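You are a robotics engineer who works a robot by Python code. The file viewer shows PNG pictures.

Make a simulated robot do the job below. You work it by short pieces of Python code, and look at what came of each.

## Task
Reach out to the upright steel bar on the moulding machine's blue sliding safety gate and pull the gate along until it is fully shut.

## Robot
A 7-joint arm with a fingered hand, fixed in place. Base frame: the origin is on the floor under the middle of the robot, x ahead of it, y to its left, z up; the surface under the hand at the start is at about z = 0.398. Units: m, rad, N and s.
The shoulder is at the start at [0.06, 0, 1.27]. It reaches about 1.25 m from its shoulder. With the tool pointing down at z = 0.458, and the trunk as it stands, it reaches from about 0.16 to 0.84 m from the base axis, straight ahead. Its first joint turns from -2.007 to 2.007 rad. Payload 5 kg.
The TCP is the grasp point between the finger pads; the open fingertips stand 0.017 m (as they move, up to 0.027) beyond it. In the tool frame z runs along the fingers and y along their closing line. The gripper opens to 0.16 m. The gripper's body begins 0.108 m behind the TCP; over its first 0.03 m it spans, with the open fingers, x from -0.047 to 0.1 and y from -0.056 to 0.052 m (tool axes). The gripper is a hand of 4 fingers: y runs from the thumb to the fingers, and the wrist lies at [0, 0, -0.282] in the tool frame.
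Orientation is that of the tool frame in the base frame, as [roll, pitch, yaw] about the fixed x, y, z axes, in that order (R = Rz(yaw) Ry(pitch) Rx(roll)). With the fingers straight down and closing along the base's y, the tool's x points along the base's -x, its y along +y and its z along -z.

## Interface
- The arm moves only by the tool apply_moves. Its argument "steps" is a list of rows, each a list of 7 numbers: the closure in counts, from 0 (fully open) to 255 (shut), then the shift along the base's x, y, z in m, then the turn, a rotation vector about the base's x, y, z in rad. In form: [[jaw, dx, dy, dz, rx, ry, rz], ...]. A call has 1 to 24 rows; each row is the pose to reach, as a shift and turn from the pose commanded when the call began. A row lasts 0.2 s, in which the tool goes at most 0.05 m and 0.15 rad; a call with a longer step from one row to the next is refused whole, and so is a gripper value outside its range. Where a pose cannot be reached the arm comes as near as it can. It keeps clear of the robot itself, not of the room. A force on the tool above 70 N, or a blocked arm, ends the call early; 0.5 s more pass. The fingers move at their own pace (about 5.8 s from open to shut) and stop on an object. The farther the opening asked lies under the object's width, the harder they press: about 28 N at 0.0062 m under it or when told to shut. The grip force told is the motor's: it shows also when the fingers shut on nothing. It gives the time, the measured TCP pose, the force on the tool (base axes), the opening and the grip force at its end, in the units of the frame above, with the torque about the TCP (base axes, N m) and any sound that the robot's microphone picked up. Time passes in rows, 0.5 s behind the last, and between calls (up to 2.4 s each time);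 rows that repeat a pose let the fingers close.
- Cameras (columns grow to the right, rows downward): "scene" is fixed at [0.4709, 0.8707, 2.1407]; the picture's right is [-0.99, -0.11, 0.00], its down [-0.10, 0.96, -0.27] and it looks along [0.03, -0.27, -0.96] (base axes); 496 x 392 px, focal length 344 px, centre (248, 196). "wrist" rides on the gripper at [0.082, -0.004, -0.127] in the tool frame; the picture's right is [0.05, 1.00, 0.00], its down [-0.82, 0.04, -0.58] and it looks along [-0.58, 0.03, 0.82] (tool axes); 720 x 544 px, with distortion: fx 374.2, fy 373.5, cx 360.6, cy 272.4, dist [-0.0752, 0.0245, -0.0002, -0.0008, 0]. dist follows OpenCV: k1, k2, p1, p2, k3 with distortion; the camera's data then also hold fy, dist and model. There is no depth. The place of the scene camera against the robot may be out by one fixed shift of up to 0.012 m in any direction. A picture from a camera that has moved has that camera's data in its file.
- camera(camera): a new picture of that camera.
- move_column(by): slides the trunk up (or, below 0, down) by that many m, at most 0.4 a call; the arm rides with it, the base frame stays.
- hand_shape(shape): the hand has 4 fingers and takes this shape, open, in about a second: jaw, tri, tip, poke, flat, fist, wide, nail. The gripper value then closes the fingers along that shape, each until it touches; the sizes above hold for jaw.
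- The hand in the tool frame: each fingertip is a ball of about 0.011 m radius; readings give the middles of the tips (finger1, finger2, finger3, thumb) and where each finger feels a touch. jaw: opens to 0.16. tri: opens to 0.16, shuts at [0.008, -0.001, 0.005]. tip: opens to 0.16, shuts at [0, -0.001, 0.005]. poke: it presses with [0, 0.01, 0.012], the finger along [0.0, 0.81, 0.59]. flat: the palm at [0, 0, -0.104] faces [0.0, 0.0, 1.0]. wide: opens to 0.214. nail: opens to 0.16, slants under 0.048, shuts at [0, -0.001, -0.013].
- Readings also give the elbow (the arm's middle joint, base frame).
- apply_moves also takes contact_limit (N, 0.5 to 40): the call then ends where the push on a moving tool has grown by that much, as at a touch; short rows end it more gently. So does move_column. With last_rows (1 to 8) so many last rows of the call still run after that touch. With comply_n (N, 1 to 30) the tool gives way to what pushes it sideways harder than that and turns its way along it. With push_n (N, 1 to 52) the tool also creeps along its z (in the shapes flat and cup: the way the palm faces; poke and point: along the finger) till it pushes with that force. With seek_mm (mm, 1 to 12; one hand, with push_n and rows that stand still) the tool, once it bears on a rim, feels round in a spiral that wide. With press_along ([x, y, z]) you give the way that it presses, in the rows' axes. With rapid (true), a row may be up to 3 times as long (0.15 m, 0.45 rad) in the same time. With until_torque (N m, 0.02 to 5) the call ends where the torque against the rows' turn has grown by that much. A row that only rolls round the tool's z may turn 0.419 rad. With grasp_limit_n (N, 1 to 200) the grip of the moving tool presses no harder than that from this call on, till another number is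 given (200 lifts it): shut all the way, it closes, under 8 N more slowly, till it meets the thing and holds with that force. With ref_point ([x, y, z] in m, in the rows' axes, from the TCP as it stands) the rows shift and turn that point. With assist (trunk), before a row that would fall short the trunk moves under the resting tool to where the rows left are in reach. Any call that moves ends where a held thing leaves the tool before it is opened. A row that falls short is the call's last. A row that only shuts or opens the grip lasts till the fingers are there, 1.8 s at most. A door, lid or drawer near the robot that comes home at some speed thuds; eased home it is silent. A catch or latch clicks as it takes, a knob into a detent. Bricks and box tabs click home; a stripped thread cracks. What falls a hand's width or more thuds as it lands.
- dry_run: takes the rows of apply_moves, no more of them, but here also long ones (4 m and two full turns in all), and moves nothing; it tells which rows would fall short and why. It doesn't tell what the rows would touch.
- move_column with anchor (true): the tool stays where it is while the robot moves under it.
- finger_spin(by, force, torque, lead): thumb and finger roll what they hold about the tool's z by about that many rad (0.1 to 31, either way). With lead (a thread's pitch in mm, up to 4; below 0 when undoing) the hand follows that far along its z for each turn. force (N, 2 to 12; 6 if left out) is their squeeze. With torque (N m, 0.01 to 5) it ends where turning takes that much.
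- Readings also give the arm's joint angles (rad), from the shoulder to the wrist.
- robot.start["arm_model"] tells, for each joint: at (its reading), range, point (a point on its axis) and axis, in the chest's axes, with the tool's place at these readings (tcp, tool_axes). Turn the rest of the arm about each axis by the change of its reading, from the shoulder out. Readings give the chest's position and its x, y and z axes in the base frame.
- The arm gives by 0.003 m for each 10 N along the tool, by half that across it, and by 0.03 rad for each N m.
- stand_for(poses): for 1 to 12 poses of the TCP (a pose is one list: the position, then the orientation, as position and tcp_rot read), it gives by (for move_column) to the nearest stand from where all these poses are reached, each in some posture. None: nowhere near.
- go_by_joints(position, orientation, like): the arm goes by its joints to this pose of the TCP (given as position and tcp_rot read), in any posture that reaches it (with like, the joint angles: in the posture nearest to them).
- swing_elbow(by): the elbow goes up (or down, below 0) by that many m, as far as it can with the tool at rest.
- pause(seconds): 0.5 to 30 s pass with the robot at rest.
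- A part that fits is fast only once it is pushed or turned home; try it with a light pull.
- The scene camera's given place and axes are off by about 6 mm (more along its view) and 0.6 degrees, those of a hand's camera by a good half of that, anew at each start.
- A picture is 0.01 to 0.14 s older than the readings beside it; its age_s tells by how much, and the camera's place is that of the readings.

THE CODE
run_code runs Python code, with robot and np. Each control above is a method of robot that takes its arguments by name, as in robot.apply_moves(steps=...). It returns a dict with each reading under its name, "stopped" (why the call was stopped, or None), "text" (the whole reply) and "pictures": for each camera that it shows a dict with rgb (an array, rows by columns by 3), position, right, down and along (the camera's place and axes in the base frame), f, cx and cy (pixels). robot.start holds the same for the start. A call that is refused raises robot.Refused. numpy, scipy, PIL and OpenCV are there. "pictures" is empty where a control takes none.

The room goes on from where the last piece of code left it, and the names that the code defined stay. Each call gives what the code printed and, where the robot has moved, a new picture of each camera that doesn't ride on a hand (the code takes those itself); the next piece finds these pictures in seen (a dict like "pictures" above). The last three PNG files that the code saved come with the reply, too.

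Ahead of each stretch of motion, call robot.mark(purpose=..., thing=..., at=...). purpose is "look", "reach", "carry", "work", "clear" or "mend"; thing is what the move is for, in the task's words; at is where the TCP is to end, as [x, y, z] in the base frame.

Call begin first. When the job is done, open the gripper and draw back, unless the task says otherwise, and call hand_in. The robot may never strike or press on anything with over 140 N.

Request:
begin()

```text
The code runs in /workdir/runs/start0.
t: 0.0
position: [0.0852, 0.6331, 1.1664]
tcp_rot: [-3.14, 0.002, 3.14]
contact_force: [0.2, 0.7, 0.1]
moment: [-0.03, -0.02, 0.0]
finger_gap: 0.1601
grip_force: 0.0
shape: jaw
fingertips: [[0.0298, 0.0895, 0.0071], [-0.0002, 0.0912, 0.0068], [-0.0297, 0.0911, 0.0065], [-0.0005, -0.0921, 0.0039]]
joint angles: [-1.325, 0.445, 0.26, 1.822, -0.141, 0.892, 0.08]
elbow: [0.1099, 0.2475, 1.7029]
trunk travel left (down, up): [-0.625, 0.365]
chest position: [0.0004, 0.0003, 1.27]
chest axes: [[1.0, 0.0002, 0.0], [-0.0002, 1.0, -0.0003], [0.0, 0.0003, 1.0]]
at 0 s; pictures: scene
```

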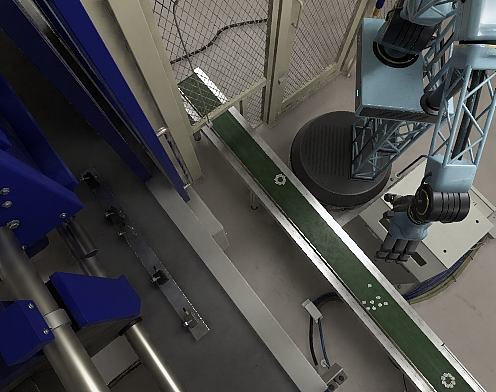

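```python
from PIL import Image
import json
print({k:v for k,v in robot.start.items() if k not in('pictures',)})
s=robot.camera(camera='scene'); w=robot.camera(camera='wrist')
def show(p,name,sc=1,box=None):
    im=Image.fromarray(p['rgb'])
    if box: im=im.crop(box)
    im=im.resize((int(im.width*sc),int(im.height*sc)),Image.LANCZOS); im.save(name)
S=s['pictures']['scene'];W=w['pictures']['wrist']
for p in (S,W): print({k:v for k,v in p.items() if k!='rgb'})
show(S,'s.png',3);show(W,'w.png',1.5)
```

```text
{'stopped': None, 'text': 't: 0.0\nposition: [0.0852, 0.6331, 1.1664]\ntcp_rot: [-3.14, 0.002, 3.14]\ncontact_force: [0.2, 0.7, 0.1]\nmoment: [-0.03, -0.02, 0.0]\nfinger_gap: 0.1601\ngrip_force: 0.0\nshape: jaw\nfingertips: [[0.0298, 0.0895, 0.0071], [-0.0002, 0.0912, 0.0068], [-0.0297, 0.0911, 0.0065], [-0.0005, -0.0921, 0.0039]]\njoint angles: [-1.325, 0.445, 0.26, 1.822, -0.141, 0.892, 0.08]\nelbow: [0.1099, 0.2475, 1.7029]\ntrunk travel left (down, up): [-0.625, 0.365]\nchest position: [0.0004, 0.0003, 1.27]\nchest axes: [[1.0, 0.0002, 0.0], [-0.0002, 1.0, -0.0003], [0.0, 0.0003, 1.0]]', 't': 0.0, 'position': [0.0852, 0.6331, 1.1664], 'tcp_rot': [-3.14, 0.002, 3.14], 'contact_force': [0.2, 0.7, 0.1], 'moment': [-0.03, -0.02, 0.0], 'finger_gap': 0.1601, 'grip_force': 0.0, 'shape': 'jaw', 'fingertips': [[0.0298, 0.0895, 0.0071], [-0.0002, 0.0912, 0.0068], [-0.0297, 0.0911, 0.0065], [-0.0005, -0.0921, 0.0039]], 'joint angles': [-1.325, 0.445, 0.26, 1.822, -0.141, 0.892, 0.08], 'elbow': [0.1099, 0.2475, 1.7029], 'trunk travel left (down, up)': [-0.625, 0.365], 'chest position': [0.0004, 0.0003, 1.27], 'chest axes': [[1.0, 0.0002, 0.0], [-0.0002, 1.0, -0.0003], [0.0, 0.0003, 1.0]], 'arm_model': {'at': [-1.32523, 0.44488, 0.26005, 1.8223, -0.14207, 0.89256, 0.07941],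 'range': [[-1.95477, 1.95477], [-0.31416, 2.70526], [-2.56563, 2.56563], [0.03491, 2.56563], [-2.86234, 2.86234], [-2.00713, 2.00713], [-3.00197, 3.00197]], 'point': [[0.06, -0.0004, -0.0999], [0.06, -0.0004, 0.0001], [0.0757, 0.0621, 0.1353], [0.1106, 0.2471, 0.4328], [0.1054, 0.3888, 0.3736], [0.0859, 0.6321, 0.1771], [0.0859, 0.6321, 0.1071]], 'axis': [[0.0, 0.0003, -1.0], [-0.97, 0.2431, 0.0001], [0.1046, 0.4171, 0.9028], [-0.9938, 0.0098, 0.1106], [-0.0622, 0.7764, -0.6271], [-0.9968, -0.0795, 0.0003], [-0.0004, 0.0003, -1.0]], 'slides': [False, False, False, False, False, False, False], 'tcp': [0.0858, 0.6322, -0.1046], 'tool_axes': [[-1.0, -0.0002, 0.0004], [-0.0002, 1.0, 0.0003], [-0.0004, 0.0003, -1.0]]}}
{'position': array([0.4709, 0.8707, 2.1407]), 'right': array([-0.9943, -0.1066,  0.    ]), 'down': array([-0.1026,  0.9566, -0.2728]), 'along': array([ 0.0291, -0.2713, -0.9621]), 'f': 343.6, 'cx': 248.0, 'cy': 196.0, 'age_s': 0.11}
{'position': array([0.0038, 0.6287, 1.2919]), 'right': array([-5.080e-02,  9.987e-01,  7.000e-04]), 'down': array([0.8152, 0.041 , 0.5778]), 'along': array([ 0.577 ,  0.0299, -0.8162]), 'f': 374.2, 'cx': 360.6, 'cy': 272.4, 'fy': 373.5, 'dist': array([-0.0752,  0.0245, -0.0002, -0.0008,  0.    ]), 'model': 'radial', 'age_s': 0.121}
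at 0 s; pictures: s.png, w.png
```

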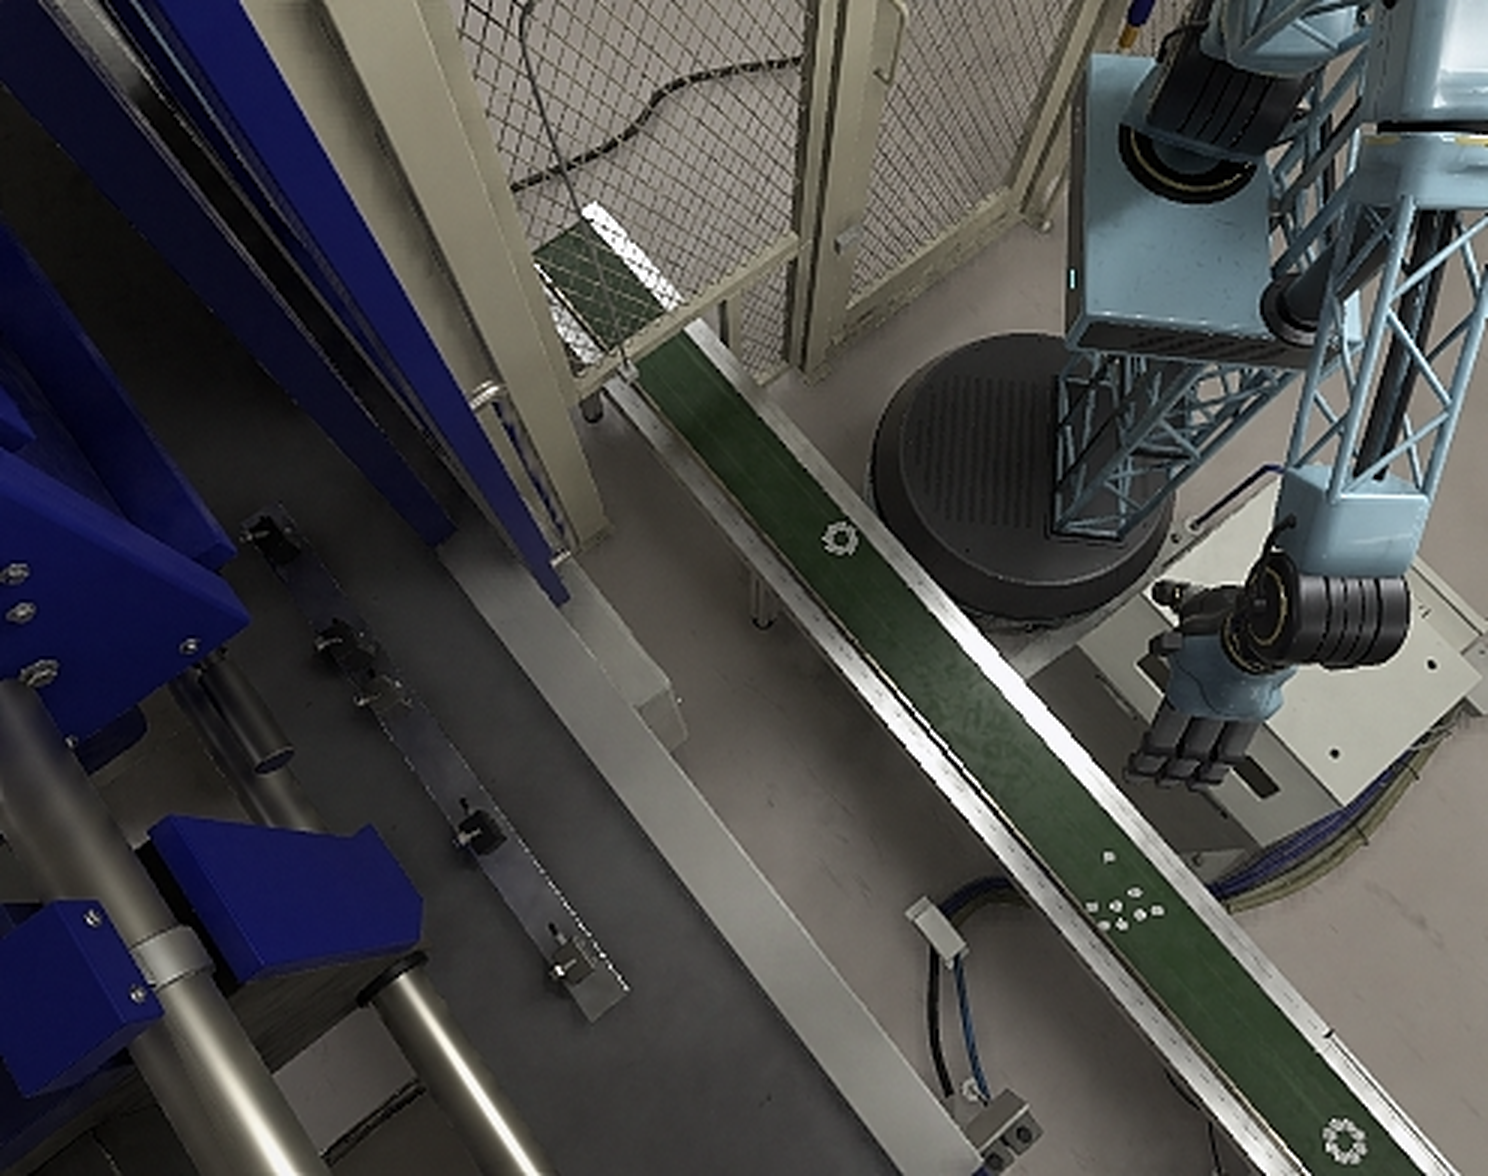

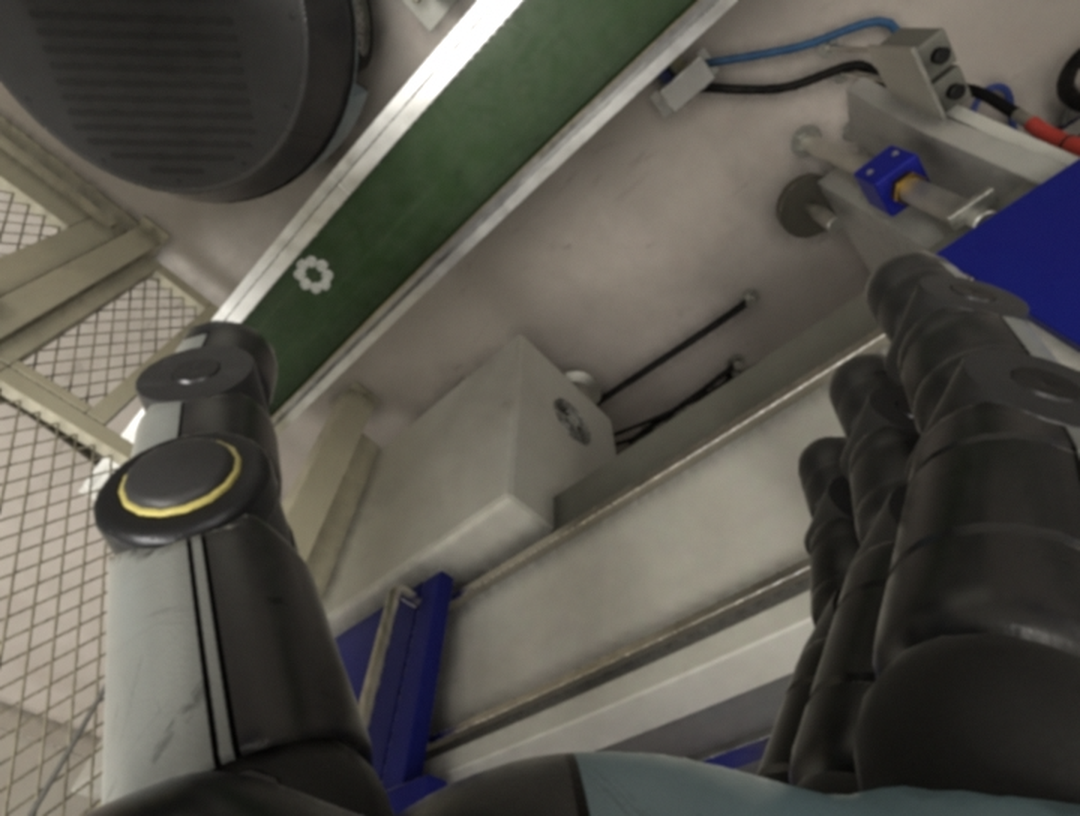

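```python
show(S,'s.png',10,(130,100,230,220));show(W,'w.png',6,(190,360,350,544))
show(W,'w2.png',4,(490,0,720,260))
```

```text
at 0 s; pictures: s.png, w.png, w2.png
```

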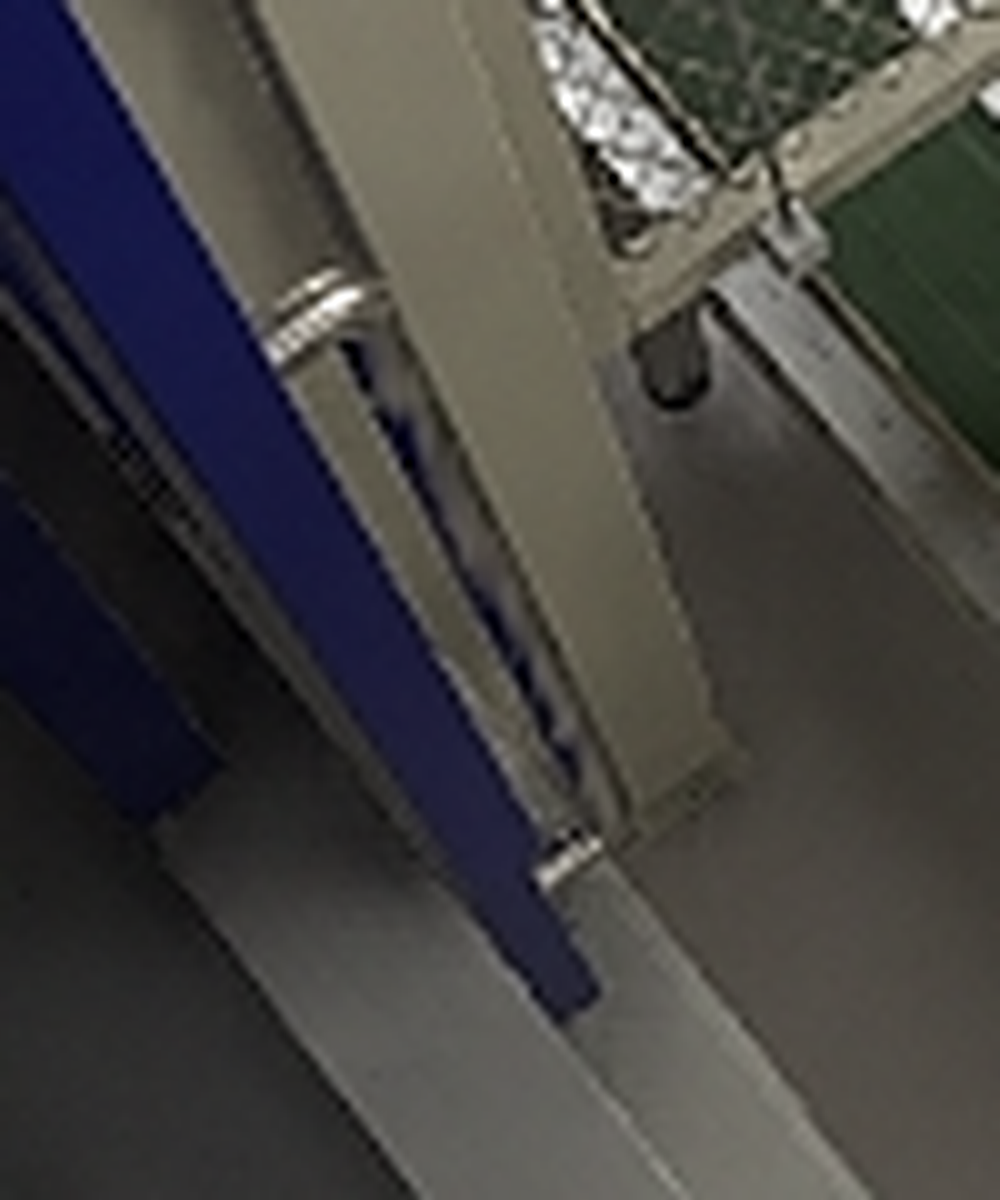

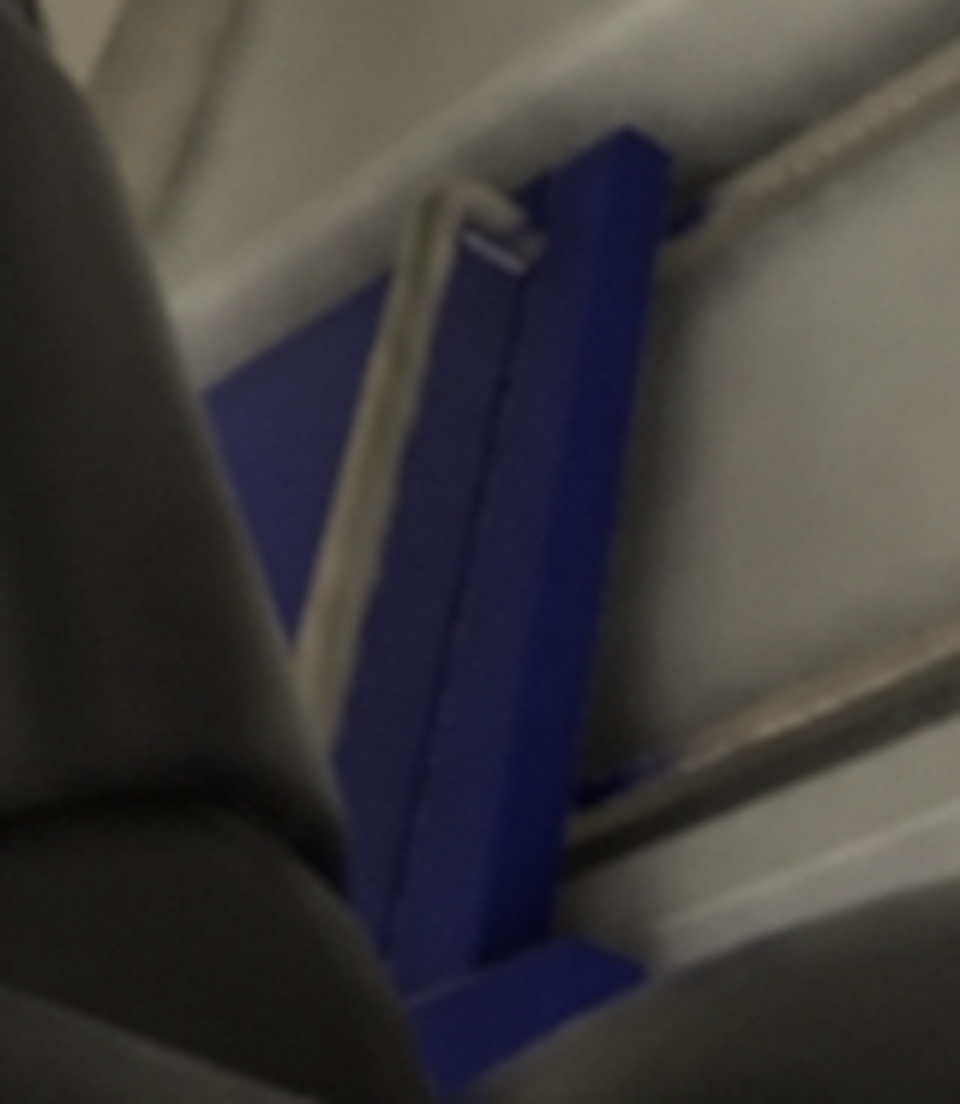

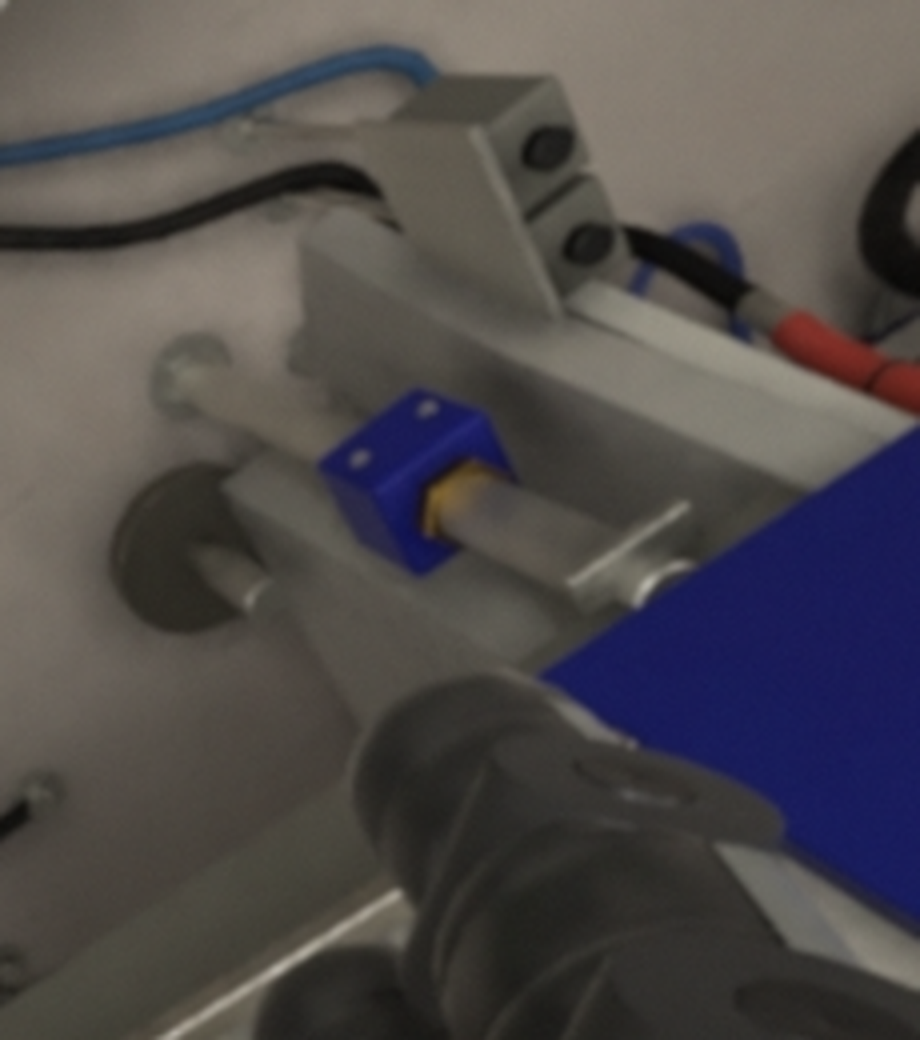

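```python
import cv2
np.set_printoptions(precision=4,suppress=True)
from scipy.spatial.transform import Rotation as Rot
def ray(p,u,v):
    if 'dist' in p:
        K=np.array([[p['f'],0,p['cx']],[0,p['fy'],p['cy']],[0,0,1]])
        x,y=cv2.undistortPointsIter(np.array([[[u,v]]],float),K,np.array(p['dist']),None,None,(3,100,1e-9))[0,0]
    else: x,y=(u-p['cx'])/p['f'],(v-p['cy'])/p['f']
    d=p['right']*x+p['down']*y+p['along']; return np.array(p['position']),d/np.linalg.norm(d)
def proj(p,X):
    d=np.array(X)-p['position']; c=np.array([d@p['right'],d@p['down'],d@p['along']])
    if 'dist' in p:
        K=np.array([[p['f'],0,p['cx']],[0,p['fy'],p['cy']],[0,0,1]])
        return cv2.projectPoints(c[None],np.zeros(3),np.zeros(3),K,np.array(p['dist']))[0].ravel()
    return np.array([p['cx']+p['f']*c[0]/c[2],p['cy']+p['f']*c[1]/c[2]])
def tri(*rs):
    A=np.zeros((3,3));b=np.zeros(3)
    for o,d in rs:
        M=np.eye(3)-np.outer(d,d);A+=M;b+=M@o
    X=np.linalg.solve(A,b)
    return X,[round(float(np.linalg.norm(np.cross(X-o,d))),4) for o,d in rs]
def atz(r,z):
    o,d=r;return o+d*(z-o[2])/d[2]
print('bar foot',tri(ray(S,190.5,184.5),ray(W,264.2,391.7)))
print('standoff root',tri(ray(S,184,188),ray(W,278.5,400.5)))
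print('gate out',tri(ray(S,190,199.5),ray(W,294.7,380.8)))
print('gate in',tri(ray(S,186.2,202.5),ray(W,302,386.2)))
print('gear',tri(ray(S,280,179.7),ray(W,209,183)))
print('valve',tri(ray(S,341,378.5),ray(W,627,37)),tri(ray(S,332,386.5),ray(W,637.5,61)))
print('post foot',tri(ray(S,204,176),ray(W,254,267)),atz(ray(S,204,176),0),atz(ray(S,194,183),0))
# rail directions
def hdir(p,a,b):
    n=np.cross(ray(p,*a)[1],ray(p,*b)[1]);d=np.cross(n,[0,0,1]);d/=np.linalg.norm(d);return d*np.sign(d[1])
for p,a,b in [(W,(310,393),(586,226)),(W,(304,485),(537,377)),(S,(147,187),(299,391)),(S,(187,203),(322,380))]:
    d=hdir(p,a,b);print(d,np.degrees(np.arctan2(d[1],d[0])))
X=tri(ray(S,190.5,184.5),ray(W,264.2,391.7))[0]
print('top',tri(ray(S,166,130),(X,np.array([0,0,1.]))))
```

```text
bar foot (array([0.7658, 0.441 , 0.7284]), [0.0063, 0.0063])
standoff root (array([0.7892, 0.4687, 0.7368]), [0.0, 0.0])
gate out (array([0.7646, 0.5047, 0.6945]), [0.0009, 0.0009])
gate in (array([0.7777, 0.5221, 0.7003]), [0.0001, 0.0001])
gear (array([0.3647, 0.2787, 0.428 ]), [0.0025, 0.0025])
valve (array([0.0019, 1.2018, 0.3789]), [0.0003, 0.0003]) (array([0.0445, 1.2373, 0.3913]), [0.0009, 0.0009])
post foot (array([0.8086, 0.245 , 0.1578]), [0.0294, 0.0294]) [0.8383 0.1618 0.    ] [0.8965 0.2168 0.    ]
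[-0.701   0.7132 -0.    ] 134.50801196016826
[-0.7033  0.7109 -0.    ] 134.69560300490065
[-0.7008  0.7134 -0.    ] 134.48870281269592
[-0.6985  0.7157 -0.    ] 134.30338752230296
top (array([0.7628, 0.439 , 1.2223]), [0.0037, 0.0037])
at 0 s; pictures: none, as the robot has not moved
```

```python
a=np.radians(134.5);U=np.array([np.cos(a),np.sin(a),0]);M=np.array([np.sin(a),-np.cos(a),0]);Z=np.array([0,0,1.])
sd=lambda X:np.array([X@U,X@M,X[2]])
P=lambda s,d,z:s*U+d*M+z*Z
def atd(r,dd):
    o,d=r;return o+d*(dd-o@M)/(d@M)
print('bar',sd(X),'gate',sd(np.array([0.7646,0.5047,0.6945])))
print('blue corner',sd(atz(ray(W,625,169),0.695)),sd(atd(ray(W,625,169),0.9)),sd(atd(ray(W,719,107),0.9)),sd(atd(ray(W,719,230),0.9)))
print(proj(S,atd(ray(W,625,169),0.9)))
print('start',sd(np.array(robot.start['position'])),'cam',sd(S['position']))
# post: vertical edges seen from both cameras
def vx(r1,r2):
    A=np.array([r1[1][:2],-r2[1][:2]]).T;t=np.linalg.solve(A,(r2[0]-r1[0])[:2]);return r1[0]+t[0]*r1[1]
print('post',sd(vx(ray(S,175.5,100),ray(W,215,350))),sd(vx(ray(S,155.5,100),ray(W,230,360))))
R0=Rot.from_euler('xyz',robot.start['tcp_rot'])
RA=Rot.from_matrix(np.array([-Z,U,M]).T);RB=Rot.from_matrix(np.array([Z,-U,M]).T)
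p0=np.array(robot.start['position'])
for nm,Rg in (('A',RA),('B',RB)):
  for z in (1.0,1.1):
    rv=(Rg*R0.inv()).as_rotvec()
    rows=[[0,*(P(s,d,z)-p0),*rv] for s,d in[(-0.222,0.70),(-0.222,0.855),(0.1,0.855),(0.4,0.855),(0.7,0.855)]]
    try: print(nm,z,rv,robot.dry_run(steps=rows)['text'])
    except Exception as e: print(e)
```

```text
bar [-0.2222  0.8554  0.7284] gate [-0.1759  0.8991  0.6945]
blue corner [0.642  0.8962 0.695 ] [0.6437 0.9    0.69  ] [0.7972 0.9    0.6875] [0.6401 0.9    0.9003]
[314.0155 360.0768]
start [0.3918 0.5045 1.1664] cam [0.291  0.9462 2.1407]
post [-0.3572  0.7468  1.1072] [-0.3736  0.8055  1.1458]
A 1.0 [ 0.6065 -1.4825  0.6101] would fall short: row 1, 2, 3 (row 1: joint 4, 5 at its end (1 is at the shoulder); short by 0.196 m and 0.506 rad; another posture of the arm reaches the last pose; with assist the robot looks for a place from which the rows are in reach)
fingertips at the last pose, as now bent (base frame): [[0.062, 1.167, 0.969], [0.062, 1.167, 0.999], [0.062, 1.167, 1.029], [0.187, 1.035, 0.999]]
A 1.1 [ 0.6065 -1.4825  0.6101] would fall short: row 1, 2, 3, 4 (row 1: joint 4 at its end (1 is at the shoulder); short by 0.224 m and 0.593 rad; another posture of the arm reaches the last pose; with assist the robot looks for a place from which the rows are in reach)
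fingertips at the last pose, as now bent (base frame): [[0.062, 1.167, 1.069], [0.062, 1.167, 1.099], [0.062, 1.167, 1.129], [0.187, 1.035, 1.099]]
B 1.0 [ 1.7689  0.7204 -1.7642] every row is in reach
fingertips at the last pose, as now bent (base frame): [[0.188, 1.039, 1.029], [0.188, 1.039, 0.999], [0.188, 1.039, 0.969], [0.058, 1.167, 0.999]]
B 1.1 [ 1.7689  0.7204 -1.7642] every row is in reach
fingertips at the last pose, as now bent (base frame): [[0.188, 1.039, 1.129], [0.188, 1.039, 1.099], [0.188, 1.039, 1.069], [0.058, 1.167, 1.099]]
at 0 s; pictures: scene
```

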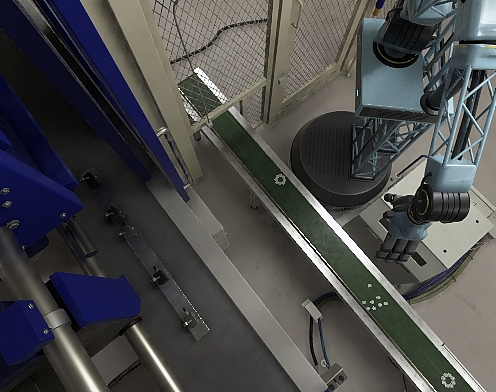

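```python
am=robot.start['arm_model'];q0=np.array(am['at']);lim=np.array(am['range'])
C=np.array(robot.start['chest position'])
def fk(q,C=C):
    R=np.eye(3);t=np.zeros(3);pts=[]
    for i in range(7):
        p=np.array(am['point'][i]);ax=np.array(am['axis'][i]);ax=ax/np.linalg.norm(ax)
        pts.append(R@p+t+C)
        Ri=Rot.from_rotvec(ax*(q[i]-q0[i])).as_matrix();t=R@(p-Ri@p)+t;R=R@Ri
    return R@np.array(am['tcp'])+t+C,Rot.from_matrix(R@np.array(am['tool_axes']).T),pts
from scipy.optimize import least_squares
def ik(p,Rg,qs,C=C):
    def f(q):
        a,b,_=fk(q,C);return np.r_[a-p,0.3*(b*Rg.inv()).as_rotvec(),0.002*(q[2]-qs[2]),0.0001*(q-qs)]
    r=least_squares(f,qs,bounds=(lim[:,0],lim[:,1]));return r.x,np.linalg.norm(r.fun[:6])
for z in (1.0,1.1):
  q=np.array([-0.4,0.5,0,2,0,-1,0.])
  for s_,d_ in[(-0.222,0.72),(-0.222,0.855),(0.0,0.855),(0.3,0.855),(0.62,0.855),(0.62,0.72)]:
    q,e=ik(P(s_,d_,z),RA,q);print(z,s_,d_,q,round(e,4),sd(fk(q)[2][3]))
for uv in [(270,126),(349,76),(263,121),(204,176),(194,183)]: print(uv,sd(atz(ray(S,*uv),0)))
for uv in [(112,158),(254,267),(240,254)]: print(uv,sd(atz(ray(W,*uv),0)))
qg,e=ik(P(-0.222,0.73,1.05),RA,np.array([-0.4,0.5,0.1,2,0,-1,0.]))
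for t in np.linspace(0,1,11):
    p,R,pts=fk(q0+(qg-q0)*t);print(round(t,1),sd(p),sd(R.as_matrix()[:,2]),sd(pts[3]),sd(pts[5]))
```

```text
1.0 -0.222 0.72 [-0.3536  1.0916 -0.0036  2.2057 -0.4293 -1.7136 -1.6325] 0.0 [-0.2326  0.465   1.462 ]
1.0 -0.222 0.855 [-0.4528  1.1102 -0.0032  1.9216 -0.3271 -1.4674 -1.5329] 0.0 [-0.191   0.4851  1.4533]
1.0 0.0 0.855 [-0.8581  1.1004 -0.0019  1.9886  0.0807 -1.518  -1.5734] 0.0 [-0.0048  0.506   1.4579]
1.0 0.3 0.855 [-1.3503  1.1493 -0.0004  1.7375  0.5886 -1.357  -1.711 ] 0.0 [0.2143 0.4404 1.435 ]
1.0 0.62 0.855 [-1.672   1.4161  0.0008  0.9663  1.0443 -1.1263 -2.2088] 0.0 [0.3477 0.3555 1.3045]
1.0 0.62 0.72 [-1.8088  1.287   0.0009  1.2984  1.1012 -1.2972 -2.0616] 0.0 [0.3794 0.295  1.3685]
1.1 -0.222 0.72 [-0.3526  0.8624 -0.0027  2.3144 -0.426  -1.6035 -1.5836] 0.0 [-0.2101  0.4141  1.5621]
1.1 -0.222 0.855 [-0.4521  0.912  -0.0024  2.0188 -0.3328 -1.3716 -1.5006] 0.0 [-0.1769  0.4421  1.5416]
1.1 0.0 0.855 [-0.8576  0.896  -0.0014  2.0876  0.0811 -1.413  -1.5825] 0.0 [-0.0088  0.4584  1.5483]
1.1 0.3 0.855 [-1.3501  0.9646 -0.0002  1.8325  0.6014 -1.2828 -1.7631] 0.0 [0.1935 0.4082 1.5191]
1.1 0.62 0.855 [-1.6719  1.2456  0.0009  1.0927  1.0631 -1.1045 -2.2516] 0.0 [0.3375 0.3474 1.3888]
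1.1 0.62 0.72 [-1.8087  1.1186  0.001   1.4015  1.1186 -1.2682 -2.1226] 0.0 [0.3592 0.283  1.4495]
(270, 126) [-0.4831  0.1402  0.    ]
(349, 76) [-0.4371 -0.5564  0.    ]
(263, 121) [-0.5425  0.154   0.    ]
(204, 176) [-0.4721  0.7114  0.    ]
(194, 183) [-0.4738  0.7914  0.    ]
(112, 158) [-0.4914  0.163   0.    ]
(254, 267) [-0.4775  0.8092  0.    ]
(240, 254) [-0.4699  0.7289  0.    ]
0.0 [0.3907 0.5048 1.1654] [ 0.0005 -0.0001 -1.    ] [0.0987 0.2526 1.7028] [0.3906 0.5048 1.4471]
0.1 [0.3597 0.5828 1.119 ] [ 0.1031  0.1159 -0.9879] [0.0849 0.2874 1.6885] [0.3306 0.5502 1.3972]
0.2 [0.3164 0.6528 1.0806] [ 0.1843  0.2441 -0.9521] [0.0651 0.3208 1.673 ] [0.2645 0.584  1.3488]
0.3 [0.263  0.7121 1.0504] [ 0.2428  0.378  -0.8934] [0.0393 0.3515 1.6564] [0.1946 0.6056 1.3021]
0.4 [0.2015 0.7589 1.0284] [ 0.2779  0.5114 -0.8132] [0.0081 0.3788 1.6386] [0.1232 0.6148 1.2575]
0.5 [0.134  0.7918 1.0144] [ 0.2893  0.6387 -0.7131] [-0.0281  0.4017  1.6197] [0.0525 0.6119 1.2153]
0.6 [0.0628 0.8099 1.0082] [ 0.2768  0.7546 -0.595 ] [-0.0684  0.4194  1.5998] [-0.0152  0.5973  1.1759]
0.7 [-0.0102  0.8128  1.0094] [ 0.2405  0.854  -0.4614] [-0.112   0.4313  1.579 ] [-0.078   0.5722  1.1394]
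0.8 [-0.0832  0.8004  1.0174] [ 0.181   0.9316 -0.3152] [-0.1581  0.437   1.5572] [-0.1342  0.5379  1.1062]
0.9 [-0.1544  0.7727  1.0312] [ 0.0998  0.9821 -0.16  ] [-0.2056  0.436   1.5347] [-0.1826  0.496   1.0763]
1.0 [-0.222  0.73   1.05 ] [-0.  1. -0.] [-0.2536  0.4281  1.5114] [-0.222   0.4483  1.05  ]
at 0 s; pictures: none, as the robot has not moved
```

```python
pg=P(-0.222,0.74,1.05)
qg,e=ik(pg,RB,np.array([-0.4,0.9,0.0,2.2,-0.4,-1.5,1.5]));print(qg,e)
N=22;rows=[];prev=(p0,R0)
def ease(t,a=0.2):
    v=1/(1-a)
    return v*t*t/(2*a) if t<a else (1-v*(1-t)**2/(2*a) if t>1-a else v*(t-a/2))
pf0=fk(q0)[0]
for i in range(1,N+1):
    t=ease(i/N);q=q0+(qg-q0)*t
    pj=fk(q)[0];pl=pf0+(pg-pf0)*t;pt=0.45*pj+0.55*pl
    def f(x):
        qq=q.copy();qq[[0,1,3]]=x;return fk(qq)[0]-pt
    q[[0,1,3]]=least_squares(f,q[[0,1,3]]).x
    p,R,pts=fk(q)
    rows.append([110,*(p-p0),*(R*R0.inv()).as_rotvec()])
    tips=[sd(p+R.apply(v))[1] for v in([0.05,0.1,0.02],[-0.05,0.1,0.02],[0,-0.106,0.02])]
    print(i,sd(p),q,round(np.linalg.norm(p-prev[0]),3),round((R*prev[1].inv()).magnitude(),3),round(max(tips),3));prev=(p,R)
print(robot.dry_run(steps=rows)['text'])
for ang in (1.9,-1.9):
    Rt=RB*Rot.from_rotvec([0,0,ang])
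    print(ang,robot.dry_run(steps=rows+[[110,*(pg-p0),*(Rt*R0.inv()).as_rotvec()]])['text'])
im=cv2.resize(S['rgb'],None,fx=3,fy=3,interpolation=cv2.INTER_CUBIC)
for s_,d_,z0,z1 in[(-0.472,0.711,0,1.6),(-0.474,0.791,0,1.6),(-0.222,0.855,0.73,1.22),(-0.176,0.899,0.69,1.6),(0.64,0.9,0.69,1.1)]:
    cv2.line(im,tuple(int(v*3) for v in proj(S,P(s_,d_,z0))),tuple(int(v*3) for v in proj(S,P(s_,d_,z1))),(255,0,0),1)
Image.fromarray(im).save('s.png')
```

```text
[-0.3684  0.9793  0.0001  2.2257 -0.4089 -1.6287  1.5454] 7.974632943054176e-09
1 [0.3879 0.508  1.1635] [-1.3196  0.4427  0.2584  1.8305 -0.1438  0.8763  0.0889] 0.006 0.018 0.614
2 [0.3792 0.5175 1.1581] [-1.3026  0.4366  0.2533  1.8547 -0.149   0.8274  0.1173] 0.014 0.053 0.626
3 [0.3642 0.5331 1.1493] [-1.2737  0.4279  0.2449  1.8939 -0.1576  0.7461  0.1646] 0.023 0.089 0.644
4 [0.3422 0.5546 1.1375] [-1.2322  0.4189  0.2332  1.9464 -0.1696  0.6321  0.2309] 0.033 0.124 0.667
5 [0.3135 0.5801 1.1241] [-1.1793  0.413   0.2187  2.0069 -0.1845  0.4915  0.3126] 0.041 0.153 0.694
6 [0.2825 0.6047 1.1116] [-1.1234  0.413   0.2039  2.0636 -0.1997  0.3482  0.3959] 0.042 0.156 0.717
7 [0.2499 0.6278 1.1004] [-1.0659  0.4194  0.1892  2.1149 -0.2148  0.2049  0.4792] 0.042 0.156 0.736
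8 [0.216  0.6492 1.0903] [-1.007   0.432   0.1744  2.1607 -0.23    0.0617  0.5625] 0.041 0.156 0.752
9 [0.1808 0.6688 1.0813] [-0.9473  0.4509  0.1596  2.2009 -0.2452 -0.0816  0.6458] 0.041 0.156 0.767
10 [0.1447 0.6863 1.0736] [-0.8871  0.4759  0.1449  2.2353 -0.2603 -0.2248  0.7291] 0.041 0.156 0.785
11 [0.1077 0.7017 1.0669] [-0.827   0.5068  0.1301  2.2639 -0.2755 -0.3681  0.8124] 0.041 0.155 0.799
12 [0.0702 0.7149 1.0613] [-0.7675  0.5432  0.1153  2.2866 -0.2906 -0.5113  0.8957] 0.04 0.155 0.809
13 [0.0323 0.7258 1.0568] [-0.709   0.5848  0.1005  2.3033 -0.3058 -0.6546  0.979 ] 0.04 0.154 0.814
14 [-0.0059  0.7345  1.0534] [-0.652   0.6313  0.0858  2.3138 -0.321  -0.7978  1.0623] 0.039 0.153 0.815
15 [-0.0441  0.7408  1.0508] [-0.597   0.6823  0.071   2.3178 -0.3361 -0.9411  1.1456] 0.039 0.152 0.812
16 [-0.0821  0.7449  1.0492] [-0.5442  0.7375  0.0562  2.3148 -0.3513 -1.0843  1.2289] 0.038 0.15 0.806
17 [-0.1198  0.7467  1.0484] [-0.494   0.7964  0.0415  2.3043 -0.3664 -1.2276  1.3122] 0.038 0.149 0.796
18 [-0.1563  0.7462  1.0484] [-0.4474  0.8576  0.027   2.2858 -0.3813 -1.3682  1.394 ] 0.036 0.145 0.785
19 [-0.1854  0.7444  1.0488] [-0.4116  0.9096  0.0152  2.2641 -0.3934 -1.4822  1.4603] 0.029 0.117 0.775
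20 [-0.2058  0.7422  1.0494] [-0.3872  0.9479  0.0068  2.2443 -0.402  -1.5636  1.5076] 0.021 0.083 0.767
21 [-0.218   0.7406  1.0498] [-0.373   0.9714  0.0018  2.2306 -0.4072 -1.6124  1.536 ] 0.012 0.05 0.762
22 [-0.222  0.74   1.05 ] [-0.3684  0.9793  0.0001  2.2257 -0.4089 -1.6287  1.5454] 0.004 0.017 0.76
every row is in reach
fingertips at the last pose, as now bent (base frame): [[0.752, 0.3, 1.079], [0.752, 0.3, 1.049], [0.752, 0.3, 1.019], [0.623, 0.428, 1.049]]
1.9 every row is in reach
fingertips at the last pose, as now bent (base frame): [[0.689, 0.365, 0.954], [0.669, 0.385, 0.964], [0.649, 0.406, 0.974], [0.708, 0.342, 1.136]]
-1.9 every row is in reach
fingertips at the last pose, as now bent (base frame): [[0.648, 0.406, 1.125], [0.668, 0.385, 1.134], [0.688, 0.365, 1.144], [0.708, 0.341, 0.962]]
at 0 s; pictures: scene, s.png
```

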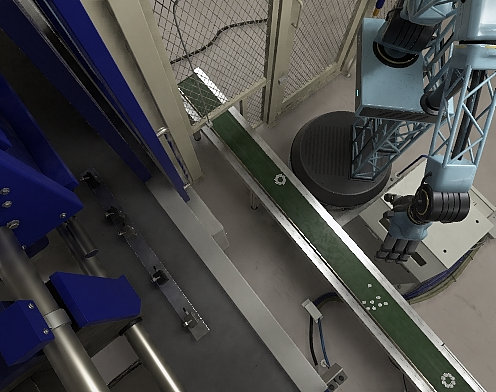

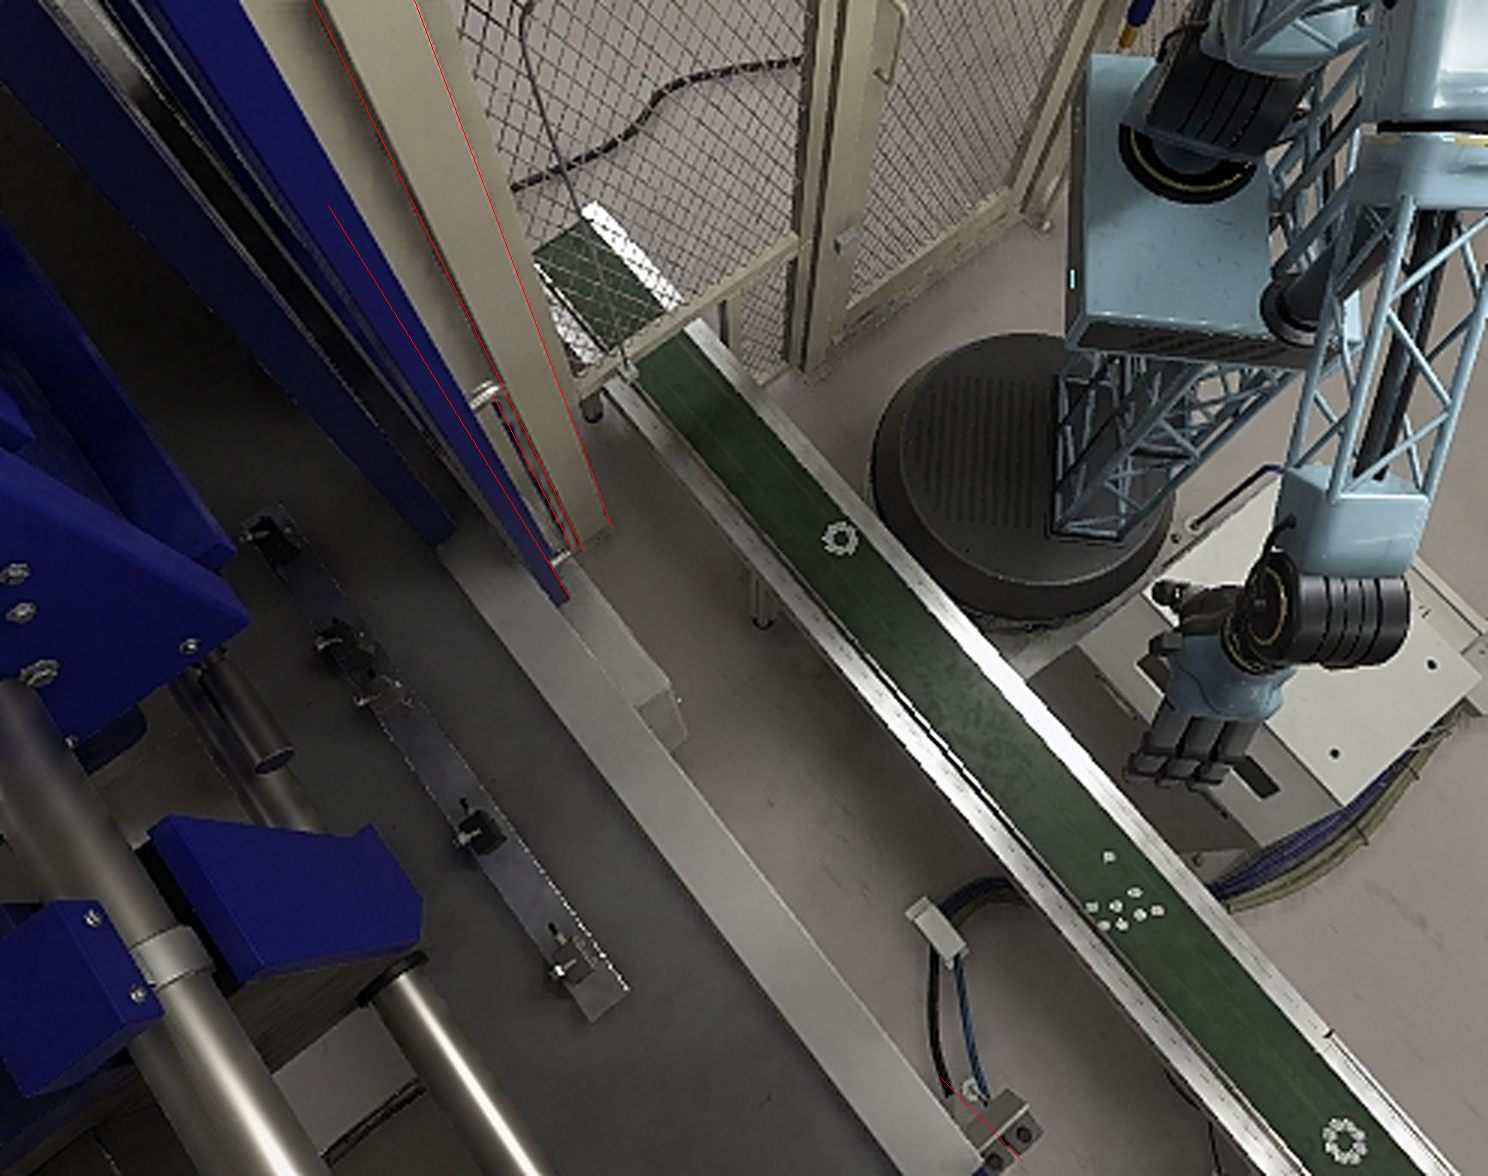

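```python
N=24;rows=[];prev=(p0,R0);mx=[]
for i in range(1,N+1):
    t=ease(i/N);q=q0+(qg-q0)*t
    pj=fk(q)[0];pl=pf0+(pg-pf0)*t;pt=0.3*pj+0.7*pl
    def f(x):
        qq=q.copy();qq[[0,1,3]]=x;return fk(qq)[0]-pt
    q[[0,1,3]]=least_squares(f,q[[0,1,3]]).x
    p,R,pts=fk(q)
    rows.append([int(120*i/N),*(p-p0),*(R*R0.inv()).as_rotvec()])
    tips=[sd(p+R.apply(v))[1] for v in([0.05,0.1,0.02],[-0.05,0.1,0.02],[0,-0.106,0.02])]
    mx.append([np.linalg.norm(p-prev[0]),(R*prev[1].inv()).magnitude(),max(tips),q[3]]);prev=(p,R)
print(np.max(mx,0))
print(robot.dry_run(steps=rows)['text'])
for sg in (1,-1):
    ex=[[110,*(pg-p0),*(RB*Rot.from_rotvec([0,0,sg*an])*R0.inv()).as_rotvec()] for an in (0.7,1.4,2.1,2.8)]
    try: print(sg,robot.dry_run(steps=rows[2:22]+ex)['text'])
    except Exception as e: print(e)
```

```text
[0.0367 0.1436 0.7911 2.3715]
every row is in reach
fingertips at the last pose, as now bent (base frame): [[0.752, 0.3, 1.079], [0.752, 0.3, 1.049], [0.752, 0.3, 1.019], [0.623, 0.428, 1.049]]
1 every row is in reach
fingertips at the last pose, as now bent (base frame): [[0.637, 0.418, 0.991], [0.63, 0.425, 1.019], [0.623, 0.432, 1.047], [0.748, 0.301, 1.08]]
-1 every row is in reach
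fingertips at the last pose, as now bent (base frame): [[0.622, 0.432, 1.051], [0.629, 0.425, 1.079], [0.636, 0.418, 1.107], [0.748, 0.301, 1.019]]
at 0 s; pictures: scene
```

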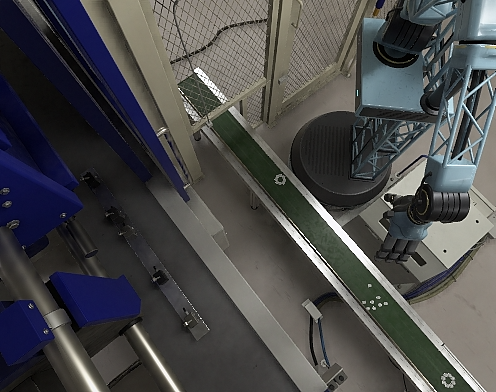

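```python
for sg in (1,-1):
    ex=[[110,*(pg-p0),*(RB*Rot.from_rotvec([0,0,sg*an])*R0.inv()).as_rotvec()] for an in (1.0,2.0,3.0,3.6,4.2,4.8,5.4,6.0)]
    try: print(sg,robot.dry_run(steps=rows[3:17]+[rows[19],rows[23]]+ex)['text'])
    except Exception as e: print(e)
rvB=(RB*R0.inv()).as_rotvec()
ex=[[110,*(P(s_,0.855,1.05)-p0),*rvB] for s_ in (-0.222,0,0.2,0.4,0.5,0.6,0.7,0.8)]
print(robot.dry_run(steps=rows[3:17]+[rows[19],rows[23]]+ex)['text'])
```

```text
1 would fall short: row 20, 21, 22, 23, 24 (row 20: joint 5, 7 at its end (1 is at the shoulder); short by 0.003 m and 0.122 rad; another posture of the arm reaches the last pose; with assist the robot looks for a place from which the rows are in reach)
fingertips at the last pose, as now bent (base frame): [[0.744, 0.309, 1.103], [0.749, 0.303, 1.075], [0.755, 0.297, 1.046], [0.625, 0.426, 1.023]]
-1 every row is in reach
fingertips at the last pose, as now bent (base frame): [[0.755, 0.297, 1.053], [0.75, 0.303, 1.024], [0.744, 0.309, 0.995], [0.625, 0.426, 1.075]]
would fall short: row 24 (row 24: the arm is stretched; short by 0.069 m and 0.0 rad; no clear posture reaches the last pose from here; with assist the robot looks for a place from which the rows are in reach)
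fingertips at the last pose, as now bent (base frame): [[0.118, 1.11, 1.079], [0.118, 1.11, 1.049], [0.118, 1.11, 1.019], [-0.012, 1.238, 1.049]]
at 0 s; pictures: scene
```

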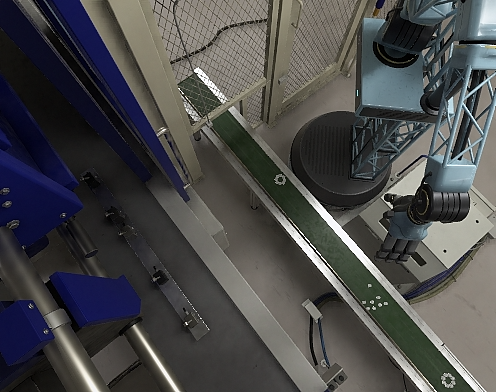

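```python
robot.mark(purpose='reach',thing='upright steel bar on the safety gate',at=list(P(-0.222,0.855,1.05)))
r=robot.apply_moves(steps=rows);print(r['text'])
cmd=p0+np.array(rows[-1][1:4])
print(sd(np.array(r['position'])),sd(np.array(r['elbow'])))
W1=robot.camera(camera='wrist')['pictures']['wrist'];show(W1,'w.png',2)
print({k:v for k,v in W1.items() if k!='rgb'})
```

```text
t: 5.3
position: [0.6837, 0.36, 1.0474]
tcp_rot: [0.86, -1.566, 3.057]
contact_force: [0.0, 0.8, 0.1]
moment: [0.01, 0.0, -0.03]
finger_gap: 0.0809
grip_force: 0.0
shape: jaw
fingertips: [[0.0297, 0.0513, 0.006], [0.0004, 0.0522, 0.0067], [-0.0302, 0.0504, 0.0067], [-0.0008, -0.0537, 0.0046]]
joint angles: [0.044, 1.065, 0.428, 2.222, -0.562, -1.454, 1.201]
elbow: [0.5165, -0.0029, 1.4778]
joints allow a turn about the tool's z of: [2.793, -5.76]
trunk travel left (down, up): [-0.625, 0.365]
chest position: [0.0005, 0.0, 1.2703]
chest axes: [[1.0, 0.0, 0.0], [0.0, 1.0, -0.0001], [0.0, 0.0001, 1.0]]
[-0.2224  0.74    1.0474] [-0.3641  0.3664  1.4778]
{'position': array([0.5895, 0.2739, 1.1287]), 'right': array([ 0.6999, -0.7121,  0.0554]), 'down': array([-0.378 , -0.4351, -0.8172]), 'along': array([ 0.606 ,  0.551 , -0.5737]), 'f': 374.2, 'cx': 360.6, 'cy': 272.4, 'fy': 373.5, 'dist': array([-0.0752,  0.0245, -0.0002, -0.0008,  0.    ]), 'model': 'radial', 'age_s': 0.122}
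at 5 s; pictures: scene, w.png
```

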